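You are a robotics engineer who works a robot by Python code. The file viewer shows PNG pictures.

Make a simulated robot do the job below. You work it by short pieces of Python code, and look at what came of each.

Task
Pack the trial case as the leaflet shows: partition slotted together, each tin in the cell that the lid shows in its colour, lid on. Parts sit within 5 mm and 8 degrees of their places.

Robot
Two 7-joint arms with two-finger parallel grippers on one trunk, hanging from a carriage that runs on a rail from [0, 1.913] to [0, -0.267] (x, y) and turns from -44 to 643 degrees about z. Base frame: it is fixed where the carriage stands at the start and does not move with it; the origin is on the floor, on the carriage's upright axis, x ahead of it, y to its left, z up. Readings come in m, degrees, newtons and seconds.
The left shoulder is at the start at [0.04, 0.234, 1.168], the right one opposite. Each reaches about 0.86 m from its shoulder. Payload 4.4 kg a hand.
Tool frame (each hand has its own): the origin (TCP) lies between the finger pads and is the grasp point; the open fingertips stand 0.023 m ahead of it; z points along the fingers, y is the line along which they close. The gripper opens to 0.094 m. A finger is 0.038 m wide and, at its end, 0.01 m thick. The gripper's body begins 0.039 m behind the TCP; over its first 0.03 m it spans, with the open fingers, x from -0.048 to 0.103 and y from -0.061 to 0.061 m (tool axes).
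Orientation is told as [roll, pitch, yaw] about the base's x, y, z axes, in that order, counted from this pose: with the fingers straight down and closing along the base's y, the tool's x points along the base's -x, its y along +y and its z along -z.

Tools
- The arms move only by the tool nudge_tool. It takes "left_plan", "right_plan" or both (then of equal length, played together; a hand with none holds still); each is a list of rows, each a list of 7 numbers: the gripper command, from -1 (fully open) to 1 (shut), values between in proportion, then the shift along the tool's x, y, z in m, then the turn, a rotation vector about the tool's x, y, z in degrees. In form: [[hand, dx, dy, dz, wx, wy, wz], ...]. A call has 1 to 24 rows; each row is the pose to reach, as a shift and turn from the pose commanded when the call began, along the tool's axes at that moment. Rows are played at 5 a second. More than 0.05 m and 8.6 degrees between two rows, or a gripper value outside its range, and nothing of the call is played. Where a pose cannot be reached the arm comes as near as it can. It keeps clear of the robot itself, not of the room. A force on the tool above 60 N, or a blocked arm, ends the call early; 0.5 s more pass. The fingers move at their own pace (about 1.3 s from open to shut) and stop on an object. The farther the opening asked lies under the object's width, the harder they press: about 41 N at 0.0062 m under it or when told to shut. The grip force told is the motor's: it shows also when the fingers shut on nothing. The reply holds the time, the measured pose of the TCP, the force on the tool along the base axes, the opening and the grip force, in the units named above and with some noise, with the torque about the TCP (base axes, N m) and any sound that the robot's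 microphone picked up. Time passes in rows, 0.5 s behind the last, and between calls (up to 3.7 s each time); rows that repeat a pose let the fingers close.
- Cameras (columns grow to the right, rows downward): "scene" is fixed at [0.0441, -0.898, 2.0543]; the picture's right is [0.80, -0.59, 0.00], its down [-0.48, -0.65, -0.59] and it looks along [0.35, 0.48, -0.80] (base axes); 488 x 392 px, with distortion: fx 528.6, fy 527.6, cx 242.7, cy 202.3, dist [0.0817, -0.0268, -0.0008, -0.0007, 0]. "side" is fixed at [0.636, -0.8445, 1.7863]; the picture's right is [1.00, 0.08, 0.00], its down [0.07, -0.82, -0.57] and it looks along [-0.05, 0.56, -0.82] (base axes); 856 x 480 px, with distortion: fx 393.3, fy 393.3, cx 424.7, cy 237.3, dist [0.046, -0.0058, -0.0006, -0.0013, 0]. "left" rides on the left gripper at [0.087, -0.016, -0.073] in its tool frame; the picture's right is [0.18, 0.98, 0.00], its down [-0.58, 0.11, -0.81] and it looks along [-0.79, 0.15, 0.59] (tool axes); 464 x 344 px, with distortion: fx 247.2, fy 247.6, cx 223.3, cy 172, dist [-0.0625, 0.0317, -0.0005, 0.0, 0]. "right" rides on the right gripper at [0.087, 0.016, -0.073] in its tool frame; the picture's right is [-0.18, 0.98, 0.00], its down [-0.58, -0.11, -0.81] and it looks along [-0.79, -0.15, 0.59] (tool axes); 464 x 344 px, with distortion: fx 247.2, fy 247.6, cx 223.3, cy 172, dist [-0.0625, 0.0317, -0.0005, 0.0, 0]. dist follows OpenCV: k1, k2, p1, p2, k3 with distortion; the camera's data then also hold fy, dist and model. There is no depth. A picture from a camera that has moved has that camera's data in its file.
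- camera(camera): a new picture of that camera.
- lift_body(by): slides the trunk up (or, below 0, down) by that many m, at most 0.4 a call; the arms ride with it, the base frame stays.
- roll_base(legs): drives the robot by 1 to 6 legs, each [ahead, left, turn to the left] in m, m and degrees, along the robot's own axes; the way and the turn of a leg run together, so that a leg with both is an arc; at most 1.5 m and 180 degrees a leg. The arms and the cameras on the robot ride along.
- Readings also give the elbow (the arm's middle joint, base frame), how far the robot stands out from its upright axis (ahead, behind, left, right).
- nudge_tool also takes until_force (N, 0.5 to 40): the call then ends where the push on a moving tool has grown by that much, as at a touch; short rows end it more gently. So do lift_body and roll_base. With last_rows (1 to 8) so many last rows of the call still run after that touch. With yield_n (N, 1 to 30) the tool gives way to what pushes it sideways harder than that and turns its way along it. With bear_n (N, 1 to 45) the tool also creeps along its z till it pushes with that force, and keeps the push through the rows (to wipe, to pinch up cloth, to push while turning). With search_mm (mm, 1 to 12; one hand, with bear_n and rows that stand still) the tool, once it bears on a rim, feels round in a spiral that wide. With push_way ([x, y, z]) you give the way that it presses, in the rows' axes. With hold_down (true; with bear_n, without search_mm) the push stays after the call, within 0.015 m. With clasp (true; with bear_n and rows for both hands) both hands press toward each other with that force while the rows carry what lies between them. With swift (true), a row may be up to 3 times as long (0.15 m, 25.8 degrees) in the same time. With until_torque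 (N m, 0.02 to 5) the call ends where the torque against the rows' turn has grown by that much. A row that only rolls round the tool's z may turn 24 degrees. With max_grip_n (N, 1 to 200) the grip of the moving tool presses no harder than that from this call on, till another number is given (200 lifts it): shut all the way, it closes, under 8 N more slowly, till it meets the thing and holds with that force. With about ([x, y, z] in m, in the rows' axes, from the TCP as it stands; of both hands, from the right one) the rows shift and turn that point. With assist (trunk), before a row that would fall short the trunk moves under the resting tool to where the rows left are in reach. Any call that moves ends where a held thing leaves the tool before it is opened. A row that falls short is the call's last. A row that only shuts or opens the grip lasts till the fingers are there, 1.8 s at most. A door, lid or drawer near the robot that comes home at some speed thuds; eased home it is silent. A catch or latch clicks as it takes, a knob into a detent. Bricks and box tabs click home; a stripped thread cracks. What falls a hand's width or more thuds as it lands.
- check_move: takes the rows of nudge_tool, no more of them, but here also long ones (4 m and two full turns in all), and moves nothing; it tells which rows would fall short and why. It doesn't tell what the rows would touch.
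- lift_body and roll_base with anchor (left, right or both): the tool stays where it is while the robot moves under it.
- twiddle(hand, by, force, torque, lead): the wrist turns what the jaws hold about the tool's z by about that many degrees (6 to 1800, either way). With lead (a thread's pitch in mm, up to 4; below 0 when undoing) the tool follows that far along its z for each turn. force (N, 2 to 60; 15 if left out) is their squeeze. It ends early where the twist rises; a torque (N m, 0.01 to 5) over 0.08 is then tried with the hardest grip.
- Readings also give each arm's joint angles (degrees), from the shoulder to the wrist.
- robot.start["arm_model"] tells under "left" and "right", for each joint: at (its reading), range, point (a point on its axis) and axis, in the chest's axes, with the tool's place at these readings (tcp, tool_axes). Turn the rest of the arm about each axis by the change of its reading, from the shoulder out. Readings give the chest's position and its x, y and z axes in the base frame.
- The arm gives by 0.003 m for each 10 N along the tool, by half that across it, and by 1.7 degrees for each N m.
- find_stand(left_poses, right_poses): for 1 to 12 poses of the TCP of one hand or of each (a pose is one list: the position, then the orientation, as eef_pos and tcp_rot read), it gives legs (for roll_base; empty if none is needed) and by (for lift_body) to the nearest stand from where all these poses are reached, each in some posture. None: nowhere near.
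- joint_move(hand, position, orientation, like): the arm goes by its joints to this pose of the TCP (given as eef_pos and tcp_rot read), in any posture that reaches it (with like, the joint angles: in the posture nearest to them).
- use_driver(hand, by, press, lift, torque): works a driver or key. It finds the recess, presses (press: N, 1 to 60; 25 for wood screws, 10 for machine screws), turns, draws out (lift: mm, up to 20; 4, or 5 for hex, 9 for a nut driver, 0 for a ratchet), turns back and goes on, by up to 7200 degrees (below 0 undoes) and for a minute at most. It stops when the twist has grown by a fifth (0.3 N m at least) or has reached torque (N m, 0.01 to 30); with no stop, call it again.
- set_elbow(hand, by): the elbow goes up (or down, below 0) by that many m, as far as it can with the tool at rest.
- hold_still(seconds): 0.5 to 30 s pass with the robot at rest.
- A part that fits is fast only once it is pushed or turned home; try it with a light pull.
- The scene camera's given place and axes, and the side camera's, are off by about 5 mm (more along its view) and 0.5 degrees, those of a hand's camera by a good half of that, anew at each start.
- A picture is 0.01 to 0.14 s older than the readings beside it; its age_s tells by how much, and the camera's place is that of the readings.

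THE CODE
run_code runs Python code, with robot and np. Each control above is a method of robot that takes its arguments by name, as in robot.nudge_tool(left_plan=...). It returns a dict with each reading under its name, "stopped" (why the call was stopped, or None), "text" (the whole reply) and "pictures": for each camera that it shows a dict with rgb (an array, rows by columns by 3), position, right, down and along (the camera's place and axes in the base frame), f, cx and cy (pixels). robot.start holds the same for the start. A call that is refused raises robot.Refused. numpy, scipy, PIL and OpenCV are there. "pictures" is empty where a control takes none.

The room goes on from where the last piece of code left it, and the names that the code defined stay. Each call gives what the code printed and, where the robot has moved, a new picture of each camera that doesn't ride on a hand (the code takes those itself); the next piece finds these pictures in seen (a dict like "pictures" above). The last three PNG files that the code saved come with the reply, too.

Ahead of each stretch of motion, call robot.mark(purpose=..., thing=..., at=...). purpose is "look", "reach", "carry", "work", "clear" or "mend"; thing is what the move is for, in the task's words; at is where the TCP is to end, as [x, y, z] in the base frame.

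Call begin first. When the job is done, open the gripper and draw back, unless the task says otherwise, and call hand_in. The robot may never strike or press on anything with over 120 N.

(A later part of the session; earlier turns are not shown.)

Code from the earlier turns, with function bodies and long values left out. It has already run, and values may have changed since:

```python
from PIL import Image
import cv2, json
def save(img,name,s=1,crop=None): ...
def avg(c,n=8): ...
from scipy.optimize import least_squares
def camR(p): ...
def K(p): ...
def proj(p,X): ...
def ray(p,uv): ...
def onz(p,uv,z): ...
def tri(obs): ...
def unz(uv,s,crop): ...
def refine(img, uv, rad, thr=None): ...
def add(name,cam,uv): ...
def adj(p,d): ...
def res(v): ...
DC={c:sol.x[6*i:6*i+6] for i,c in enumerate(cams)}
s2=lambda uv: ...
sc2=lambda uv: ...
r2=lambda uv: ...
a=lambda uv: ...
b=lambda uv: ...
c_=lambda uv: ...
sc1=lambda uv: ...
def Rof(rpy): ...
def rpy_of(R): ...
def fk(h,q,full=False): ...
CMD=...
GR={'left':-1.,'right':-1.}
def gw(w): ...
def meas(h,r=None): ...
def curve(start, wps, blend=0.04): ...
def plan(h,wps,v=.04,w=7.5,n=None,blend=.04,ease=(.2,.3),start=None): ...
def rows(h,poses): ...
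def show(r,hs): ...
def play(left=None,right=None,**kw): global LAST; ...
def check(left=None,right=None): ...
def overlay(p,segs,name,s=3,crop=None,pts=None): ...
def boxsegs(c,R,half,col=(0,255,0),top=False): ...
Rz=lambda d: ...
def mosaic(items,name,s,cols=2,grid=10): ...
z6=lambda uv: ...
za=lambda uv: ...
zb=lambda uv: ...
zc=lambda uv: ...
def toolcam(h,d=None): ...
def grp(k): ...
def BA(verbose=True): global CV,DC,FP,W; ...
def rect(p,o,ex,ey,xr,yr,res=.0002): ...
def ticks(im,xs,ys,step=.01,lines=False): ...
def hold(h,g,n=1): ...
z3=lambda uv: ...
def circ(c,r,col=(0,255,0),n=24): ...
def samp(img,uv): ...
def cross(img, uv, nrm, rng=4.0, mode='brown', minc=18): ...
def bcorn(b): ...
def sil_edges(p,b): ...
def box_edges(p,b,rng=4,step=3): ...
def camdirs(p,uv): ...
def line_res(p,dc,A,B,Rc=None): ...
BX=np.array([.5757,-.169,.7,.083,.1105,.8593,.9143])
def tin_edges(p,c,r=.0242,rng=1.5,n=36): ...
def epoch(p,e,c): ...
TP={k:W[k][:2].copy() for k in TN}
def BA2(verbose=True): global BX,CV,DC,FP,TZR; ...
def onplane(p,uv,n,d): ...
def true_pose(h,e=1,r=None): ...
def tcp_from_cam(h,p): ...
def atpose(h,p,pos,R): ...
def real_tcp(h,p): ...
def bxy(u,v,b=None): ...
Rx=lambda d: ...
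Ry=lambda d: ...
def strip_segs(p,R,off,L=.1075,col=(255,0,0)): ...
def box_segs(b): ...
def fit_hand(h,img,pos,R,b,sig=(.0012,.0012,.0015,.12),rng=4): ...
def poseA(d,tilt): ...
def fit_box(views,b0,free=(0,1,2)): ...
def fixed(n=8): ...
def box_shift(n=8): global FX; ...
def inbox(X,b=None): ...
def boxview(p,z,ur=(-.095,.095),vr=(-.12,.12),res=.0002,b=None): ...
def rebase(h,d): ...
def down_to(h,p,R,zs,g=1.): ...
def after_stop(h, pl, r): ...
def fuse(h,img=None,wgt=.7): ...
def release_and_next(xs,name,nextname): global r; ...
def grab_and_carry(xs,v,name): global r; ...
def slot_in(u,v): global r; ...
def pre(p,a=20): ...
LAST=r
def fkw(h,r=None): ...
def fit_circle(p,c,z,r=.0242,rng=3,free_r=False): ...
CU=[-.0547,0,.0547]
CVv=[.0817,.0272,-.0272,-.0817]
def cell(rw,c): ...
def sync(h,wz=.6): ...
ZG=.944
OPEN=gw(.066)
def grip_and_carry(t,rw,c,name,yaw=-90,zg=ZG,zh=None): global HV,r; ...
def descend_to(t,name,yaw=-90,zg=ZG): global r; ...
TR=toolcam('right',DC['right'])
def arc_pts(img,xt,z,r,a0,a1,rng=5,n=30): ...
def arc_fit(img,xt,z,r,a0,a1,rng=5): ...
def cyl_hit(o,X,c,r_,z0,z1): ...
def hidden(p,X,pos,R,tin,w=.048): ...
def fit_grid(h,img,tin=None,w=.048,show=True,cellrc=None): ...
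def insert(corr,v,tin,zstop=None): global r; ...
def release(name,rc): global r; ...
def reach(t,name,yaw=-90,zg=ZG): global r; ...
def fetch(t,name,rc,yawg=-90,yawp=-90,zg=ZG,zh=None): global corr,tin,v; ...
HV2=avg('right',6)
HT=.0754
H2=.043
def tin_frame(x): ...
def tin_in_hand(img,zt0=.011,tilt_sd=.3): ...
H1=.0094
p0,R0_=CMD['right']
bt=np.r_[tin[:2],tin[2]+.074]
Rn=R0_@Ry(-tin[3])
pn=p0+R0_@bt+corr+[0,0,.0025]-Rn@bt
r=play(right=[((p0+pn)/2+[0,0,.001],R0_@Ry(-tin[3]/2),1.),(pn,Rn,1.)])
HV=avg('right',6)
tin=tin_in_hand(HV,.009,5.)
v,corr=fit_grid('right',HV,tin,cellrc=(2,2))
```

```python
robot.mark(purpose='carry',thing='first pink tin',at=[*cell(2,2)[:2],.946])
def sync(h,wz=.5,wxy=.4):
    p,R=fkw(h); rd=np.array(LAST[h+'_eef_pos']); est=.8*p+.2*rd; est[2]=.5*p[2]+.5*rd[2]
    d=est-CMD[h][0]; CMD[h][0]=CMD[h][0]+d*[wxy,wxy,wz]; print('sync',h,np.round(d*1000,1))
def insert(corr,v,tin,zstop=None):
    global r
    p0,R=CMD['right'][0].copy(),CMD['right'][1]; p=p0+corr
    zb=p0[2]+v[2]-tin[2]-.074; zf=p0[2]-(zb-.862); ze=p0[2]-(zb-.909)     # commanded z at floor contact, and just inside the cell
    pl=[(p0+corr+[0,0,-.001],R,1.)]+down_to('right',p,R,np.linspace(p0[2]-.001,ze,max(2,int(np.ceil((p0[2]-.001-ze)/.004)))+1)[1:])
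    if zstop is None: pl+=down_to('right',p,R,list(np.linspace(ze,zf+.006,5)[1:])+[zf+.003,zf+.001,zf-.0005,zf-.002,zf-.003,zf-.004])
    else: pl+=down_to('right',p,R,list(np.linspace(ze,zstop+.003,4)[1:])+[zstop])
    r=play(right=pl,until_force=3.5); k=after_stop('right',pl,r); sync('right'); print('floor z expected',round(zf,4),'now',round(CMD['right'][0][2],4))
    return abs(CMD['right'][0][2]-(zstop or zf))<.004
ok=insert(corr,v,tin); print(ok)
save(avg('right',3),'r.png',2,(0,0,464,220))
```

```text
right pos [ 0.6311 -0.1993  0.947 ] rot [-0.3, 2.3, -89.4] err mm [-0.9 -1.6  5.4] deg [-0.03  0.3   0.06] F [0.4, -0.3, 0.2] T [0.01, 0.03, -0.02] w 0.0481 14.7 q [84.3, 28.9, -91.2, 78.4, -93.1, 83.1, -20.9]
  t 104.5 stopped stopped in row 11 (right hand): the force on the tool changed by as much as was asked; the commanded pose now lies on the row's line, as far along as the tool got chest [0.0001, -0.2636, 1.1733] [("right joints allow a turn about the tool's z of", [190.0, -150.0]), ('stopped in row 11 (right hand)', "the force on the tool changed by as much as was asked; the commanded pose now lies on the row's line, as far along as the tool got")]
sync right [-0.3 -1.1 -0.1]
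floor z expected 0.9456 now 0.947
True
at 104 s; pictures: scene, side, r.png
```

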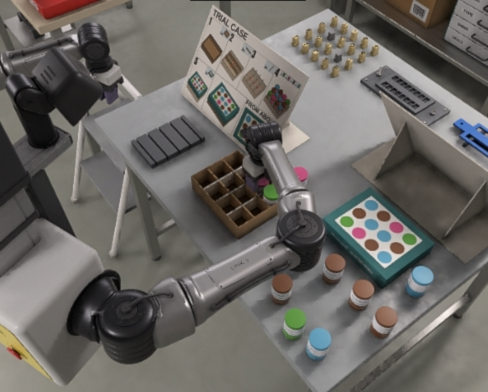

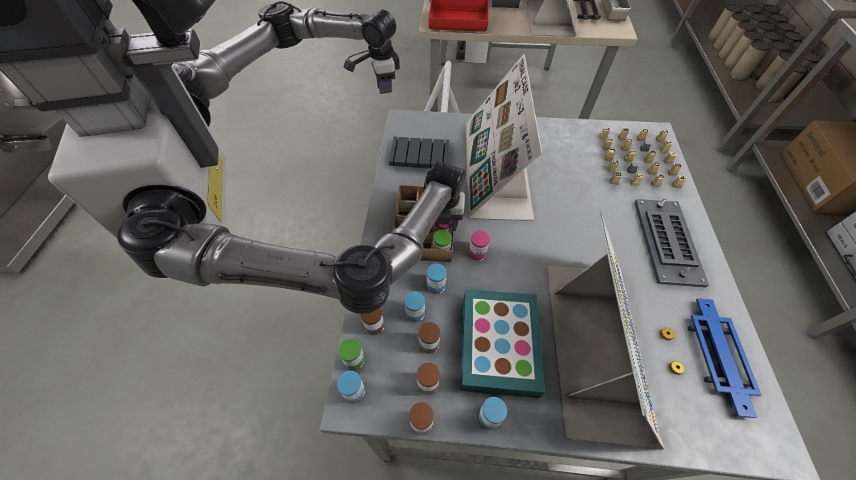

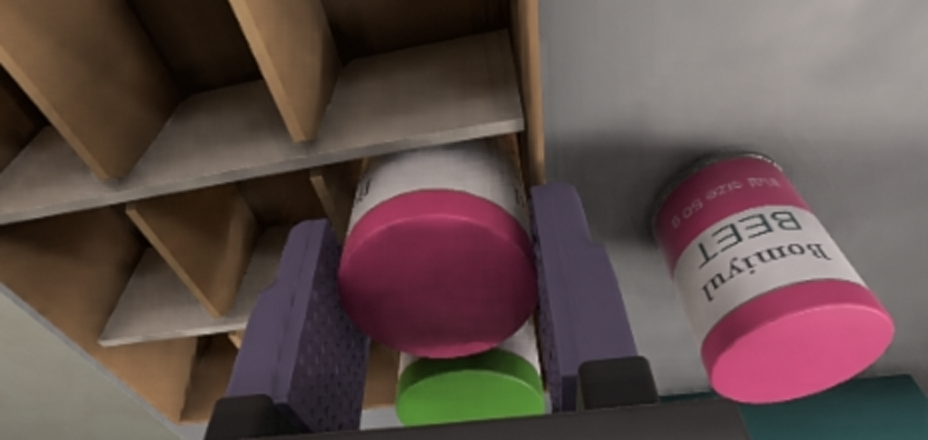

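```python
BX[2]=.65; GOFF=np.array([-.0007,-.0002]); HOFF=np.array([.0003,.001,0])
def grip_and_carry(t,rw,c,name,yaw=-90,zg=ZG,zh=None):
    global r,HV
    G=CMD['right'][0].copy(); Rg=CMD['right'][1]
    r=play(right=[(G,Rg,gw(.056)),(G,Rg,1.)],max_grip_n=18)
    if not .044<r['right_grip_width']<.051: print('GRIP?'); return
    x=tin_in_hand(avg('right',3),zg-.9335,.3)
    Rp=Rof([0,0,yaw+BX[2]]); T=cell(rw,c)-Rp@[x[0],x[1],0]-HOFF; zh=x[2]+.074+.921; zc=x[2]+.074+.957
    robot.mark(purpose='carry',thing=name,at=[T[0],T[1],zg+.003])
    pl=plan('right',[(np.r_[G[:2],zc],Rg,1.),(np.r_[T[:2],zc],Rp,1.),(np.r_[T[:2],zh],Rp,1.)],v=.04,blend=[.022,.014],ease=(.25,.45),w=8.2)
    r=play(right=pl); sync('right')
    HV=avg('right',6); return HV
def reach(t,name,yaw=-90,zg=ZG):
    global r
    p,R=CMD['right']; G=np.r_[TP[t],zg]; Rg=Rof([0,0,yaw]); zt=.995
    robot.mark(purpose='reach',thing=name,at=G.tolist())
    pl=plan('right',[(np.r_[p[:2],zt],R,GR['right']),(np.r_[G[:2],zt],Rg,OPEN),(G,Rg,OPEN)],v=.042,blend=[.028,.03],ease=(.25,.4),w=8.2)
    r=play(right=pl); sync('right')
    img=avg('right',3); x=tin_in_hand(img,zg-.9335,.01); return x,img
def fetch(t,name,rc,yawg=-90,yawp=-90,zg=ZG):
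    global tin,v,corr
    x,img=reach(t,name,yawg,zg)
    if np.abs(x[:2]).max()>.005: save(img,'r.png',2); print('tin not centred'); return False
    if grip_and_carry(t,*rc,name,yawp,zg) is None: return False
    tin=tin_in_hand(HV,zg-.9335,.5); v,corr=fit_grid('right',HV,tin,cellrc=rc); return True
release('first pink tin',(2,2))
fetch('N1','first brown tin',(1,2))
```

```text
right pos [ 0.6311 -0.1994  0.947 ] rot [-0.3, 2.2, -89.4] err mm [-0.8 -1.3  0. ] deg [-0.13  0.3   0.06] F [-0.6, 0.0, -0.3] T [-0.02, 0.02, -0.02] w 0.0618 0.1 q [84.3, 28.9, -91.2, 78.4, -93.1, 83.1, -20.9]
  t 105.2 stopped None chest [0.0001, -0.2636, 1.1733] [('left_mean force', [0.28, -0.02, -0.12]), ('right_mean force', [-0.34, -0.05, 0.34]), ("right joints allow a turn about the tool's z of", [190.0, -150.0])]
right pos [ 0.4813 -0.4787  0.9437] rot [-0.4, 0.2, -89.9] err mm [ 0.9 -0.8 -0.3] deg [0.2 0.4 0.1] F [0.3, 0.3, -0.4] T [0.01, 0.0, 0.01] w 0.0657 0.0 q [84.0, 77.7, -95.3, 127.2, -97.5, 81.9, -20.1]
  t 108.2 stopped None chest [-0.0009, -0.2643, 1.1708] [("right joints allow a turn about the tool's z of", [190.0, -150.0])]
sync right [ 0.5 -0.6  0. ]
tin top [ 0.91 -0.93 11.14] tilt -0.0 bottom [ 0.9  -0.93 86.54] res mm [(0, 30, np.float64(-0.01)), (0.075, 16, np.float64(-0.29)), (0.043, 30, np.float64(0.0)), (0.009, 30, np.float64(0.03))]
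right pos [ 0.4813 -0.4788  0.9437] rot [-0.3, 0.0, -89.9] err mm [ 0.7 -0.7 -0.3] deg [-0.   0.3  0.1] F [-0.2, 0.7, 0.6] T [0.0, -0.01, -0.01] w 0.0479 15.8 q [83.9, 77.7, -95.3, 127.2, -97.5, 81.9, -20.1]
  t 110.0 stopped None chest [-0.0009, -0.2644, 1.1708] [('left_mean force', [0.12, 0.06, -0.05]), ('right_mean force', [0.07, -0.12, 0.12]), ("right joints allow a turn about the tool's z of", [190.0, -150.0])]
tin top [ 0.72 -0.12 11.01] tilt -0.1 bottom [ 0.59 -0.12 86.41] res mm [(0, 30, np.float64(-0.01)), (0.075, 22, np.float64(-0.06)), (0.043, 30, np.float64(0.01)), (0.009, 30, np.float64(-0.02))]
right pos [ 0.6305 -0.1427  1.0074] rot [-0.2, -0.2, -89.5] err mm [-1.1 -0.3 -0. ] deg [-0.2   0.2  -0.15] F [-0.1, 0.0, -0.7] T [0.0, 0.02, -0.02] w 0.0479 15.4 q [89.2, 19.8, -88.9, 70.1, -90.9, 90.7, -20.3]
  t 114.0 stopped None chest [-0.0005, -0.2635, 1.1725] [("right joints allow a turn about the tool's z of", [190.0, -150.0])]
sync right [-0.7 -0.2  0.5]
tin top [ 0.76 -0.13 10.96] tilt -0.09 bottom [ 0.64 -0.13 86.36] res mm [(0, 30, np.float64(-0.01)), (0.075, 29, np.float64(0.0)), (0.043, 30, np.float64(-0.0)), (0.009, 30, np.float64(-0.01))]
   line 0 -28.7 28 res px 0.09 0.04
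   line 0 25.7 9 res px -0.31 0.07
   line 1 -1.5 22 res px 0.09 0.09
   line 1 52.9 62 res px -0.01 0.05
   line 0 -82.9 61 res px -0.01 0.04
   line 0 82.9 21 res px 0.03 0.06
   line 1 -109.5 5 res px -0.14 0.08
hand offset [-0.75  1.14  0.26] box yaw 0.78 grid [-1.02 -0.56]
correction mm [ 1.12 -0.35] tin bottom z 0.9216
at 114 s; pictures: scene, side, g.png
```

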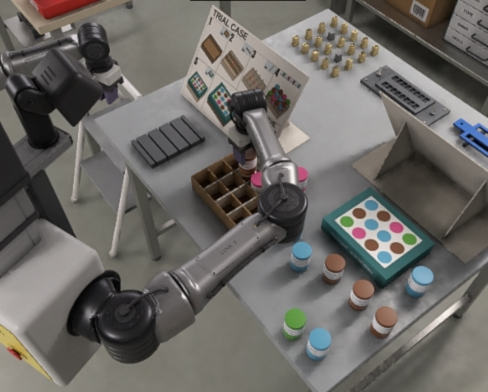

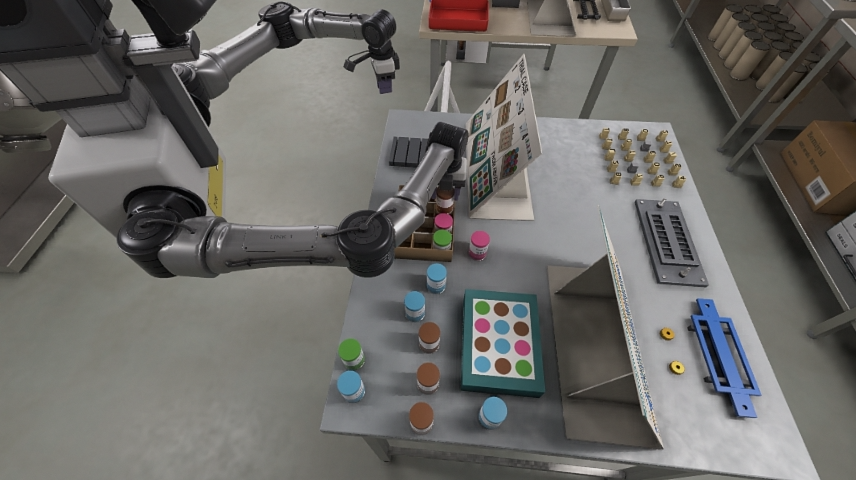

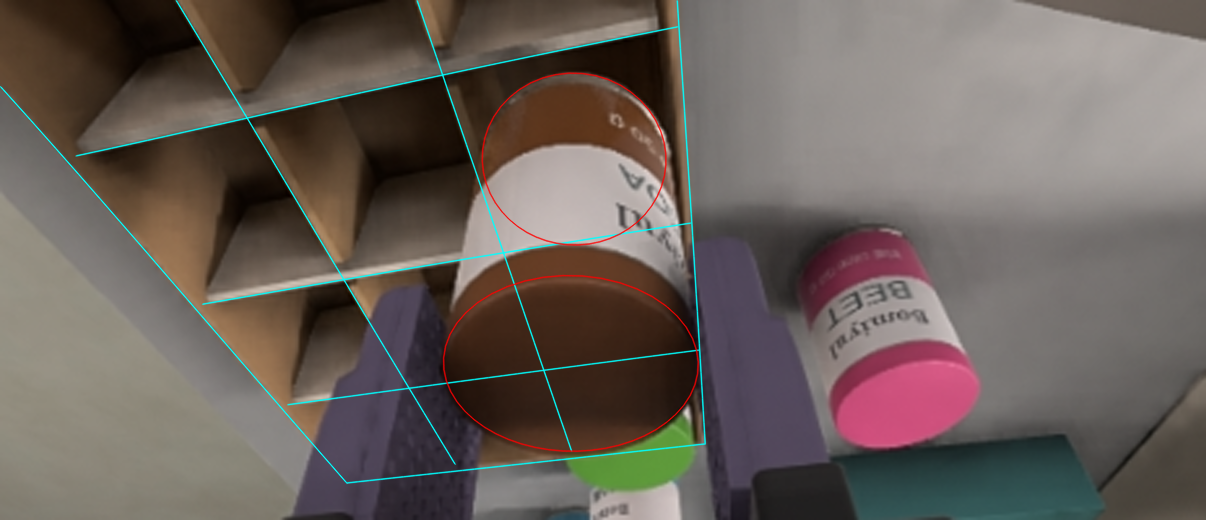

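```python
ok=insert(corr,v,tin); print(ok)
if ok:
    release('first brown tin',(1,2)); fetch('B1','first blue tin',(0,2))
```

```text
right pos [ 0.6333 -0.1432  0.9472] rot [-0.2, -0.1, -89.4] err mm [ 0.9 -0.4  3.1] deg [-0.1   0.2  -0.05] F [0.0, -1.3, -0.4] T [0.01, 0.06, 0.01] w 0.0479 15.1 q [84.5, 19.3, -90.7, 68.8, -93.8, 85.9, -21.0]
  t 118.0 stopped stopped in row 13 (right hand): the force on the tool changed by as much as was asked; the commanded pose now lies on the row's line, as far along as the tool got chest [-0.0004, -0.2635, 1.1724] [("right joints allow a turn about the tool's z of", [190.0, -150.0]), ('stopped in row 13 (right hand)', "the force on the tool changed by as much as was asked; the commanded pose now lies on the row's line, as far along as the tool got")]
sync right [-0.3  0.5  0.9]
floor z expected 0.9481 now 0.9477
True
right pos [ 0.6336 -0.1425  0.9493] rot [-0.2, -0.1, -89.5] err mm [1.3 0.1 1.6] deg [-0.1   0.2  -0.15] F [0.2, 0.5, 0.4] T [0.02, 0.01, 0.01] w 0.0622 0.1 q [84.5, 19.4, -90.7, 68.6, -93.8, 85.9, -21.1]
  t 118.8 stopped None chest [-0.0004, -0.2635, 1.1725] [('left_mean force', [0.3, -0.13, -0.05]), ('right_mean force', [-0.28, 0.1, 0.32]), ("right joints allow a turn about the tool's z of", [190.0, -150.0])]
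right pos [ 0.6239 -0.3537  0.944 ] rot [-0.1, -0.1, -90.1] err mm [-0.8  0.9  0. ] deg [-0.1  0.1 -0.1] F [-0.9, 0.6, -0.4] T [0.02, 0.04, 0.01] w 0.0662 0.1 q [82.5, 50.1, -89.6, 94.1, -95.1, 85.3, -25.7]
  t 121.3 stopped None chest [-0.0004, -0.2635, 1.1725] [("right joints allow a turn about the tool's z of", [200.0, -140.0])]
sync right [-1.1  0.2  0.5]
tin top [-0.14 -0.01 10.79] tilt -0.0 bottom [-0.14 -0.01 86.19] res mm [(0, 30, np.float64(-0.11)), (0.075, 25, np.float64(-0.23)), (0.043, 30, np.float64(-0.02)), (0.009, 30, np.float64(0.04))]
right pos [ 0.6241 -0.354   0.945 ] rot [-0.1, -0.1, -90.1] err mm [-0.2  0.5  0.7] deg [-0.1  0.1 -0.1] F [0.6, -1.2, 0.7] T [-0.03, -0.02, -0.03] w 0.0479 15.1 q [82.6, 50.1, -89.5, 94.1, -95.1, 85.4, -25.7]
  t 122.9 stopped None chest [-0.0004, -0.2635, 1.1725] [('left_mean force', [-0.11, -0.07, 0.14]), ('right_mean force', [-0.02, 0.08, -0.04]), ("right joints allow a turn about the tool's z of", [200.0, -140.0])]
tin top [-0.33 -0.08 12.02] tilt -0.14 bottom [-0.51 -0.08 87.42] res mm [(0, 30, np.float64(-0.07)), (0.075, 21, np.float64(-0.11)), (0.043, 30, np.float64(0.02)), (0.009, 30, np.float64(-0.01))]
right pos [ 0.6311 -0.0871  1.0083] rot [-0.4, 0.0, -89.6] err mm [ 0.2 -0.4 -0.1] deg [-0.    0.4  -0.25] F [0.3, -0.9, -1.3] T [-0.04, 0.05, -0.01] w 0.048 15.1 q [89.5, 10.5, -89.2, 58.6, -90.5, 90.5, -22.3]
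  t 126.1 stopped None chest [-0.0005, -0.2635, 1.172] [("right joints allow a turn about the tool's z of", [190.0, -150.0])]
sync right [ 0.6 -0.9  0.1]
tin top [-0.29 -0.18 12.01] tilt -0.13 bottom [-0.47 -0.18 87.41] res mm [(0, 30, np.float64(-0.1)), (0.075, 30, np.float64(0.11)), (0.043, 30, np.float64(-0.01)), (0.009, 30, np.float64(-0.01))]
   line 0 -28.7 21 res px 0.12 0.04
   line 0 25.7 8 res px -0.45 0.06
   line 1 52.9 22 res px -0.0 0.08
   line 0 -82.9 52 res px 0.0 0.02
   line 0 82.9 14 res px 0.04 0.03
hand offset [-0.35  1.07  0.69] box yaw 0.67 grid [-1.26 -0.25]
correction mm [0.22 0.24] tin bottom z 0.9217
at 126 s; pictures: scene, side, g.png
```

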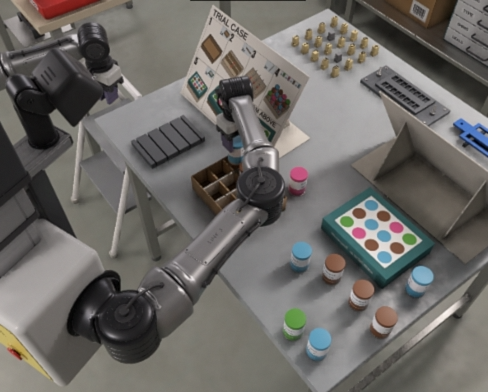

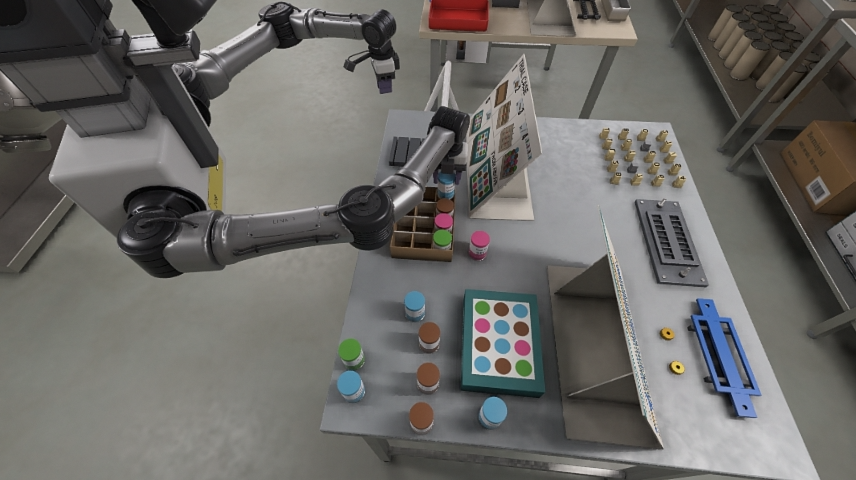

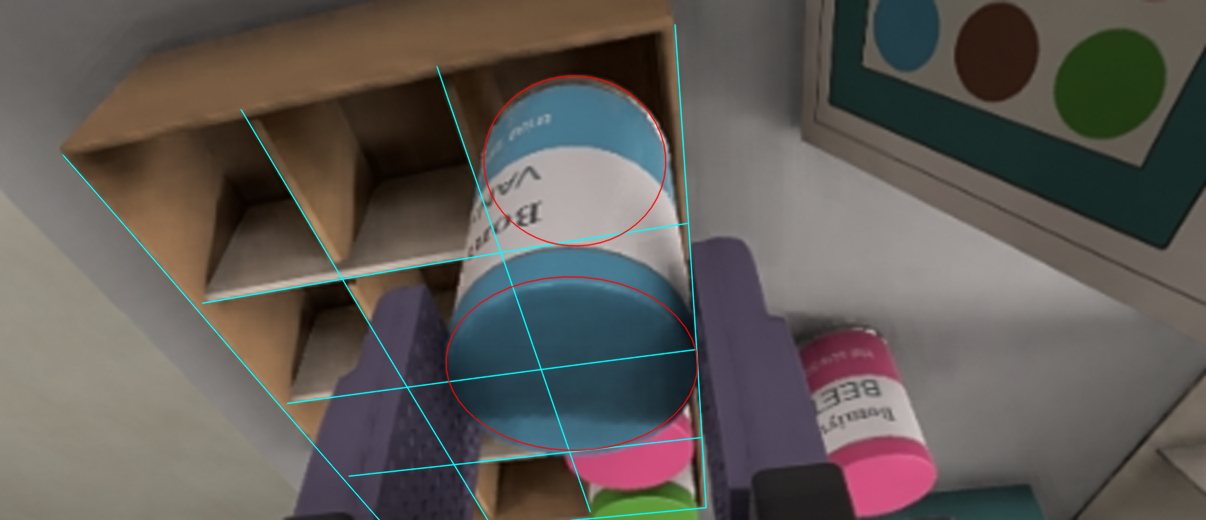

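```python
def cellview(rc,z=.9155):
    ph=adj(atpose('right',HV,CMD['right'][0]+v[:3],CMD['right'][1]),DC['right']); b=BX.copy(); b[2]+=v[3]*100
    u,w_=CU[rc[1]],CVv[rc[0]]; ur=(u-.05,u+.04); vr=(w_-.035,w_+.04); res=.00012
    im=boxview(ph,z,ur,vr,res,b); tb=inbox(CMD['right'][0]+v[:3]+CMD['right'][1]@[tin[0],tin[1],tin[2]+.074]+corr,b)[0]
    cv2.circle(im,(int((tb[0]-ur[0])/res),int((vr[1]-tb[1])/res)),int(.024/res),(255,0,0),1); Image.fromarray(im).save('a.png')
cellview((0,2))
```

```text
at 126 s; pictures: a.png
```

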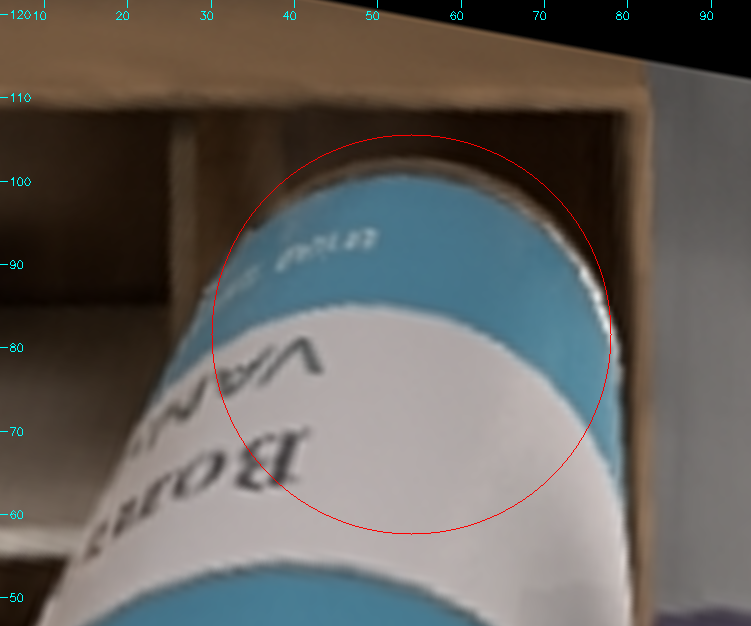

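```python
ok=insert(corr+[0,.0004,0],v,tin); print(ok)
GOFF=np.array([-.001,-.0003]); HOFF=np.array([-.0001,.001,0])
if ok:
    release('first blue tin',(0,2)); fetch('B2','second blue tin',(3,0)); cellview((3,0),.912)
```

```text
right pos [ 0.6307 -0.0859  0.9497] rot [-0.3, 0.0, -89.6] err mm [-0.7  0.5  5. ] deg [-0.    0.3  -0.25] F [0.0, 0.3, 0.1] T [0.0, -0.03, 0.0] w 0.048 15.1 q [84.9, 9.7, -91.0, 56.9, -93.0, 85.9, -23.0]
  t 130.1 stopped stopped in row 13 (right hand): the force on the tool changed by as much as was asked; the commanded pose now lies on the row's line, as far along as the tool got chest [-0.0004, -0.2635, 1.172] [("right joints allow a turn about the tool's z of", [190.0, -140.0]), ('stopped in row 13 (right hand)', "the force on the tool changed by as much as was asked; the commanded pose now lies on the row's line, as far along as the tool got")]
sync right [0.6 0.2 0.2]
floor z expected 0.9487 now 0.9498
True
right pos [ 0.632  -0.0864  0.9487] rot [-0.1, -0.1, -89.3] err mm [ 0.4 -0.1 -1.1] deg [-0.1   0.1   0.05] F [0.2, 0.4, 0.3] T [-0.02, 0.02, -0.03] w 0.0617 0.0 q [84.9, 9.9, -91.0, 57.3, -93.0, 85.8, -23.0]
  t 130.8 stopped None chest [-0.0004, -0.2635, 1.172] [('left_mean force', [0.2, 0.37, 0.34]), ('right_mean force', [0.14, 0.09, 0.19]), ("right joints allow a turn about the tool's z of", [190.0, -140.0])]
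right pos [ 0.5775 -0.4375  0.9432] rot [0.1, 0.0, -89.8] err mm [ 0.1 -1.1 -0.8] deg [ 0.  -0.1  0.2] F [-0.1, 0.1, -1.2] T [0.01, 0.0, 0.01] w 0.0659 0.1 q [81.7, 64.6, -90.7, 107.6, -95.9, 83.2, -26.9]
  t 134.1 stopped None chest [0.0008, -0.2638, 1.1735] [("right joints allow a turn about the tool's z of", [200.0, -140.0])]
sync right [-0.4 -0.7 -1.1]
tin top [ 0.68 -0.08 10.27] tilt -0.0 bottom [ 0.68 -0.08 85.67] res mm [(0, 30, np.float64(0.02)), (0.075, 27, np.float64(-0.64)), (0.043, 30, np.float64(-0.05)), (0.009, 30, np.float64(0.11))]
right pos [ 0.5772 -0.4376  0.9431] rot [0.0, 0.0, -89.8] err mm [-0.1 -0.9 -0.3] deg [0.  0.  0.2] F [0.2, 0.1, -0.1] T [0.0, -0.01, -0.01] w 0.0483 14.7 q [81.7, 64.6, -90.7, 107.7, -95.9, 83.2, -26.9]
  t 135.7 stopped None chest [0.0008, -0.2638, 1.1735] [('left_mean force', [-0.12, -0.09, -0.24]), ('right_mean force', [0.04, 0.19, 0.01]), ("right joints allow a turn about the tool's z of", [200.0, -140.0])]
tin top [ 0.54 -0.16  9.71] tilt -0.31 bottom [ 0.13 -0.16 85.11] res mm [(0, 30, np.float64(0.01)), (0.075, 27, np.float64(-0.48)), (0.043, 30, np.float64(0.02)), (0.009, 30, np.float64(-0.01))]
right pos [ 0.5244 -0.2532  1.0055] rot [0.0, -0.1, -89.4] err mm [ 0.7 -1.2 -0.6] deg [-0.1  -0.   -0.05] F [0.6, -0.3, -1.1] T [-0.02, 0.01, -0.01] w 0.0483 14.5 q [89.1, 41.1, -89.4, 108.6, -90.6, 90.4, -3.2]
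  t 138.6 stopped None chest [-0.0, -0.2631, 1.1709] [("right joints allow a turn about the tool's z of", [170.0, -160.0])]
sync right [ 0.1 -0.9 -0.7]
tin top [ 0.6  -0.13  9.64] tilt -0.29 bottom [ 0.22 -0.13 85.04] res mm [(0, 30, np.float64(0.0)), (0.075, 30, np.float64(0.04)), (0.043, 30, np.float64(0.01)), (0.009, 30, np.float64(-0.02))]
   line 0 -25.7 15 res px 0.09 0.07
   line 0 28.7 9 res px -0.11 0.12
   line 1 -55.9 24 res px 0.01 0.06
   line 0 -82.9 16 res px -0.04 0.11
   line 1 -109.5 17 res px -0.03 0.11
hand offset [0.24 0.11 0.29] box yaw 0.64 grid [ 0.04 -1.02]
correction mm [0.08 0.81] tin bottom z 0.921
at 139 s; pictures: scene, side, g.png, a.png
```

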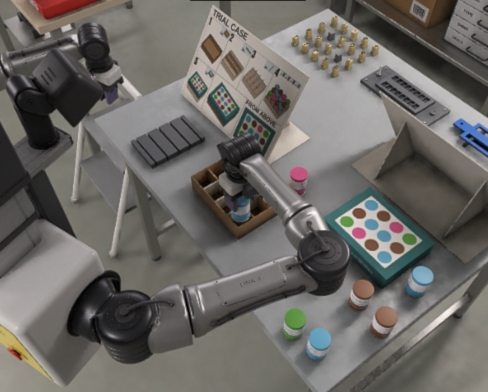

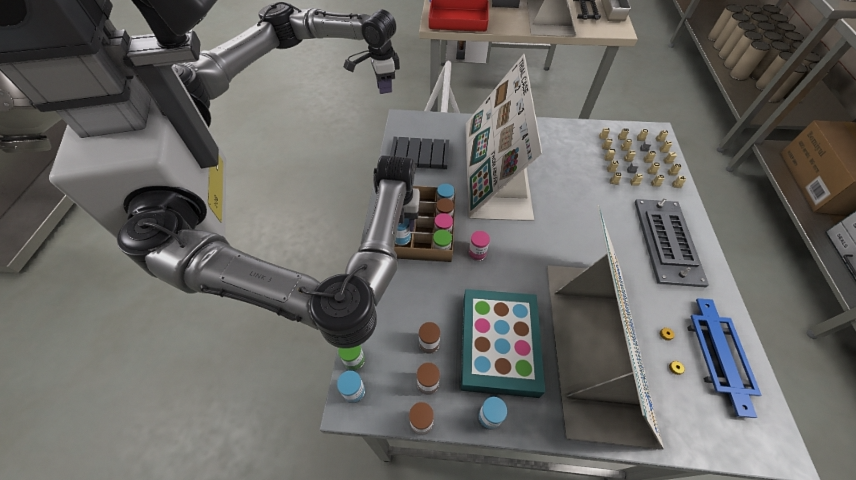

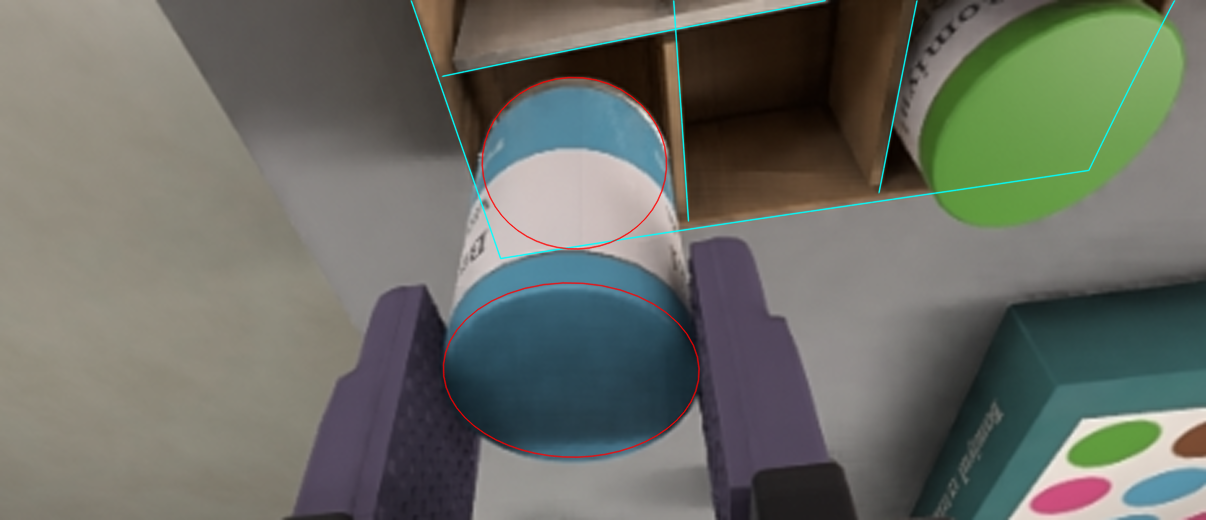

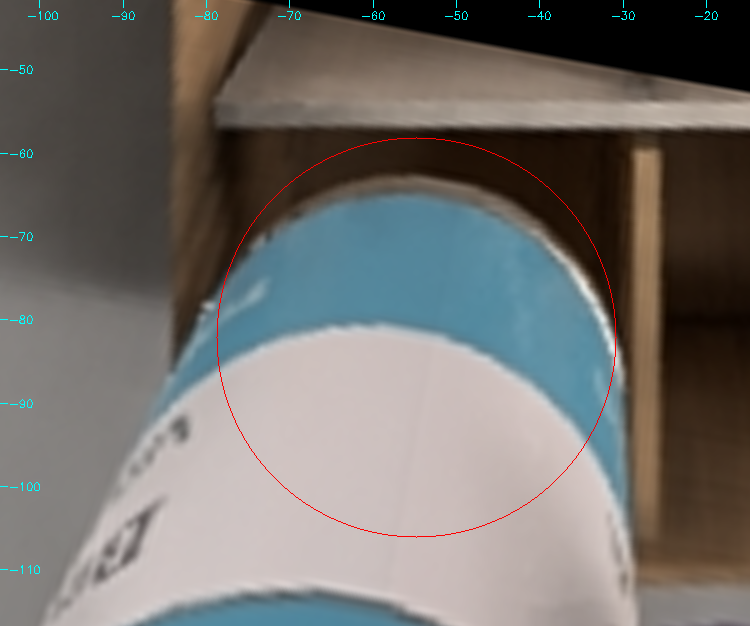

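```python
ok=insert(corr+[0,-.0005,0],v,tin); print(ok)
GOFF=np.array([-.0002,-.0006]); HOFF=np.array([0,.0005,0])
if ok:
    release('second blue tin',(3,0)); fetch('N2','second brown tin',(2,0)); cellview((2,0),.912)
```

```text
right pos [ 0.5244 -0.252   0.9472] rot [0.0, -0.1, -89.4] err mm [0.6 0.  4.5] deg [-0.1  -0.   -0.05] F [0.4, -0.2, -0.3] T [0.0, 0.03, -0.02] w 0.0483 14.5 q [83.7, 40.6, -91.8, 107.5, -96.3, 85.9, -3.6]
  t 142.5 stopped stopped in row 13 (right hand): the force on the tool changed by as much as was asked; the commanded pose now lies on the row's line, as far along as the tool got chest [-0.0, -0.2631, 1.1709] [("right joints allow a turn about the tool's z of", [170.0, -160.0]), ('stopped in row 13 (right hand)', "the force on the tool changed by as much as was asked; the commanded pose now lies on the row's line, as far along as the tool got")]
sync right [0.4 0.5 0.1]
floor z expected 0.9467 now 0.9472
True
right pos [ 0.5244 -0.252   0.9471] rot [0.0, -0.1, -89.3] err mm [ 0.4 -0.2 -0.1] deg [-0.1  -0.    0.05] F [0.7, -0.4, 0.1] T [0.0, -0.01, 0.0] w 0.0622 0.2 q [83.7, 40.6, -91.8, 107.5, -96.4, 85.9, -3.6]
  t 143.3 stopped None chest [-0.0, -0.2631, 1.1709] [('left_mean force', [0.05, 0.1, -0.03]), ('right_mean force', [0.19, -0.09, 0.01]), ("right joints allow a turn about the tool's z of", [170.0, -160.0])]
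right pos [ 0.6194 -0.5134  0.9434] rot [-0.4, -0.1, -90.1] err mm [ 0.3 -1.5 -0.6] deg [-0.1  0.4 -0.1] F [0.1, 0.5, 0.1] T [0.01, -0.01, 0.01] w 0.0663 0.0 q [80.0, 69.1, -88.3, 97.7, -94.3, 83.3, -41.1]
  t 146.1 stopped None chest [-0.0011, -0.2643, 1.1753] [("right joints allow a turn about the tool's z of", [210.0, -130.0])]
sync right [-0.2 -0.3 -0.7]
tin top [ 0.24 -0.88 10.71] tilt 0.0 bottom [ 0.24 -0.88 86.11] res mm [(0, 30, np.float64(-0.03)), (0.075, 18, np.float64(0.01)), (0.043, 30, np.float64(0.02)), (0.009, 30, np.float64(-0.03))]
right pos [ 0.6194 -0.5133  0.9433] rot [-0.4, -0.1, -90.1] err mm [ 0.4 -1.3 -0.4] deg [-0.1  0.4 -0.1] F [-0.6, -0.1, -0.9] T [-0.01, 0.01, 0.02] w 0.0478 15.2 q [80.0, 69.1, -88.3, 97.7, -94.4, 83.2, -41.1]
  t 147.8 stopped None chest [-0.001, -0.2643, 1.1753] [('left_mean force', [0.06, -0.08, -0.09]), ('right_mean force', [-0.04, -0.25, 0.12]), ("right joints allow a turn about the tool's z of", [210.0, -130.0])]
tin top [-0.06 -0.11 10.01] tilt 0.08 bottom [ 0.05 -0.11 85.41] res mm [(0, 30, np.float64(-0.01)), (0.075, 22, np.float64(-0.17)), (0.043, 30, np.float64(0.01)), (0.009, 30, np.float64(0.0))]
right pos [ 0.5228 -0.1971  1.0059] rot [-0.3, -0.3, -89.2] err mm [-0.5  0.3 -0.5] deg [-0.3   0.3   0.15] F [-0.6, 0.2, -1.1] T [-0.03, -0.01, -0.04] w 0.0481 15.0 q [86.1, 32.5, -86.3, 102.1, -92.5, 92.5, -1.4]
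  t 151.4 stopped None chest [0.0005, -0.2636, 1.1765] [("right joints allow a turn about the tool's z of", [170.0, -170.0])]
sync right [-0.4  0.4 -0.9]
tin top [-0.   -0.11  9.96] tilt 0.1 bottom [ 0.13 -0.11 85.36] res mm [(0, 30, np.float64(0.01)), (0.075, 30, np.float64(-0.02)), (0.043, 30, np.float64(0.0)), (0.009, 30, np.float64(0.01))]
   line 0 -25.7 13 res px 0.07 0.07
   line 0 28.7 22 res px -0.04 0.14
   line 1 -55.9 11 res px 0.17 0.09
   line 1 -1.5 22 res px -0.04 0.13
   line 0 -82.9 17 res px -0.03 0.16
   line 1 -109.5 7 res px 0.03 0.04
hand offset [-0.02  0.83 -0.82] box yaw 0.39 grid [-0.14 -0.66]
correction mm [ 0.08 -0.37] tin bottom z 0.9198
at 151 s; pictures: scene, side, g.png, a.png
```

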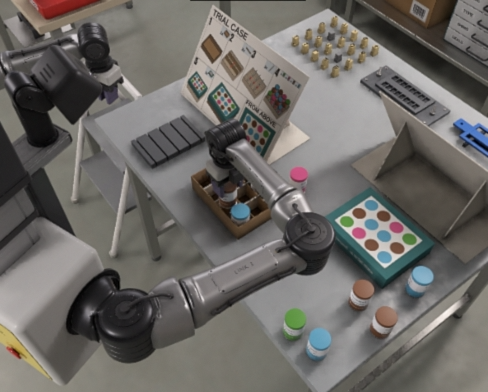

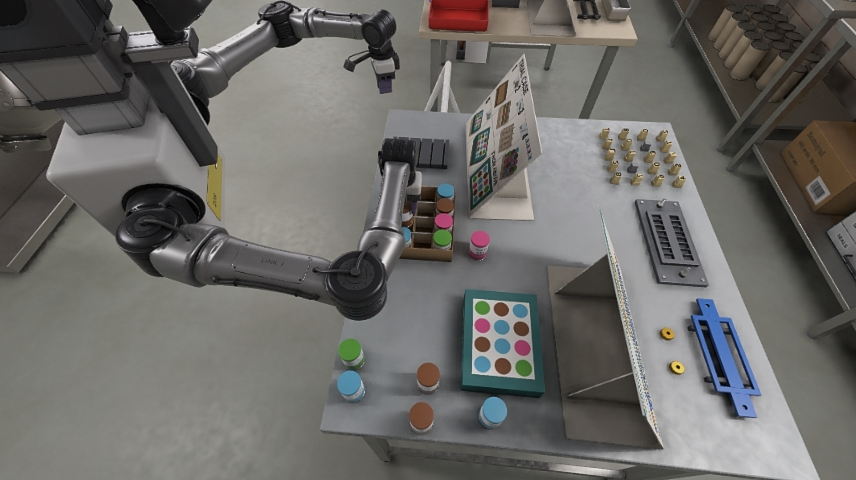

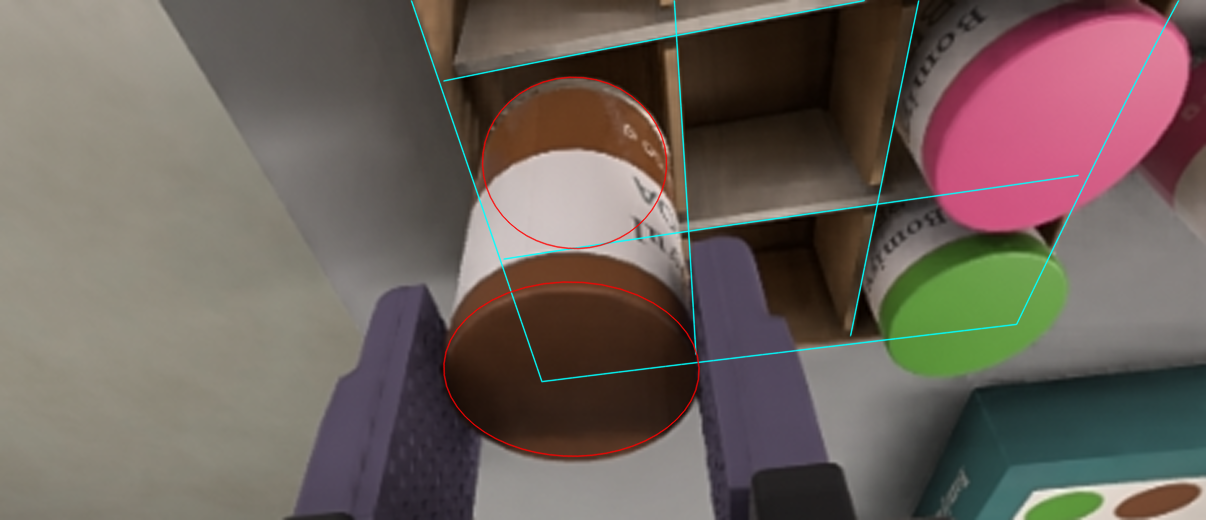

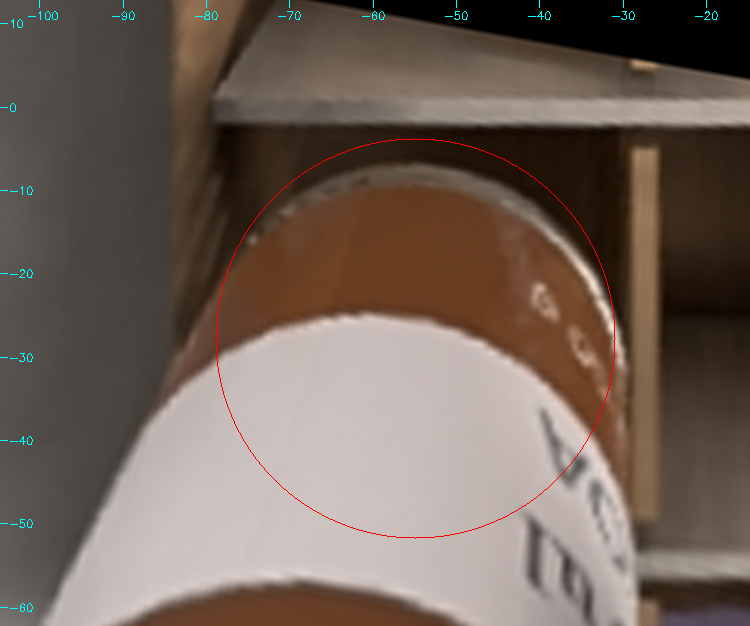

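```python
ok=insert(corr,v,tin); print(ok)
if ok:
    release('second brown tin',(2,0)); fetch('P1','second pink tin',(1,0),yawg=-45); cellview((1,0),.912)
```

```text
right pos [ 0.5235 -0.1975  0.9465] rot [-0.3, -0.3, -89.2] err mm [0.3 0.1 2.3] deg [-0.3   0.3   0.15] F [0.4, 0.1, 0.3] T [-0.01, 0.0, -0.01] w 0.0481 15.2 q [81.1, 32.4, -88.9, 101.1, -97.7, 88.0, -2.0]
  t 155.4 stopped stopped in row 13 (right hand): the force on the tool changed by as much as was asked; the commanded pose now lies on the row's line, as far along as the tool got chest [0.0006, -0.2636, 1.1764] [("right joints allow a turn about the tool's z of", [170.0, -170.0]), ('stopped in row 13 (right hand)', "the force on the tool changed by as much as was asked; the commanded pose now lies on the row's line, as far along as the tool got")]
sync right [ 0.2 -0.1  0.2]
floor z expected 0.9482 now 0.9466
True
right pos [ 0.5235 -0.1975  0.9465] rot [-0.3, -0.3, -89.2] err mm [ 0.2  0.1 -0.1] deg [-0.3   0.3   0.15] F [0.2, -0.1, 0.3] T [0.02, 0.0, -0.03] w 0.0617 0.0 q [81.1, 32.4, -88.9, 101.1, -97.8, 88.0, -2.0]
  t 156.2 stopped None chest [0.0006, -0.2636, 1.1765] [('left_mean force', [0.05, -0.04, -0.1]), ('right_mean force', [0.0, 0.25, 0.38]), ("right joints allow a turn about the tool's z of", [170.0, -170.0])]
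right pos [ 0.7311 -0.2434  0.9431] rot [-0.2, 0.2, -45.0] err mm [-0.8  0.5 -0.9] deg [0.   0.28 0.  ] F [-0.2, 0.1, 0.4] T [0.02, 0.01, -0.01] w 0.0658 0.0 q [82.8, 23.4, -87.4, 51.0, -94.9, 85.9, -87.4]
  t 158.9 stopped None chest [0.0006, -0.2636, 1.1765] [("right joints allow a turn about the tool's z of", [260.0, -80.0])]
sync right [-0.2 -0.3 -0.6]
tin top [-0.09  0.33 10.84] tilt -0.0 bottom [-0.1   0.33 86.24] res mm [(0, 30, np.float64(0.03)), (0.075, 13, np.float64(-0.96)), (0.043, 29, np.float64(-0.08)), (0.009, 30, np.float64(0.13))]
right pos [ 0.7314 -0.2437  0.943 ] rot [-0.2, 0.2, -45.0] err mm [-0.4  0.3 -0.7] deg [0.   0.28 0.  ] F [0.0, -1.1, 0.8] T [0.01, 0.03, -0.01] w 0.0479 15.7 q [82.8, 23.4, -87.4, 51.0, -94.9, 85.9, -87.4]
  t 160.5 stopped None chest [0.0006, -0.2636, 1.1765] [('left_mean force', [-0.1, 0.07, 0.05]), ('right_mean force', [-0.09, -0.14, 0.19]), ("right joints allow a turn about the tool's z of", [260.0, -80.0])]
tin top [ 0.46 -0.07 10.9 ] tilt -0.3 bottom [ 0.07 -0.07 86.3 ] res mm [(0, 30, np.float64(0.01)), (0.075, 11, np.float64(-0.62)), (0.043, 28, np.float64(-0.0)), (0.009, 30, np.float64(-0.01))]
right pos [ 0.5216 -0.1434  1.0085] rot [-0.3, 0.0, -89.4] err mm [-1.1 -0.4  1.2] deg [-0.    0.3  -0.05] F [0.8, 0.6, -1.5] T [-0.02, 0.03, 0.01] w 0.0479 15.2 q [86.5, 24.4, -86.4, 94.8, -92.7, 92.3, -0.4]
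  t 163.5 stopped None chest [-0.0003, -0.2636, 1.1783] [("right joints allow a turn about the tool's z of", [170.0, -170.0])]
sync right [-0.6  0.3  1.3]
tin top [ 0.54 -0.13 10.94] tilt -0.27 bottom [ 0.18 -0.13 86.34] res mm [(0, 30, np.float64(-0.01)), (0.075, 30, np.float64(0.04)), (0.043, 30, np.float64(0.0)), (0.009, 30, np.float64(-0.02))]
   line 0 -25.7 17 res px 0.1 0.08
   line 0 28.7 25 res px -0.07 0.13
   line 1 -1.5 11 res px 0.15 0.03
   line 1 52.9 23 res px -0.05 0.04
   line 0 -82.9 15 res px 0.05 0.05
hand offset [-1.01  1.22  0.6 ] box yaw 0.49 grid [-0.53 -0.66]
correction mm [ 1.22 -0.85] tin bottom z 0.9222
at 164 s; pictures: scene, side, g.png, a.png
```

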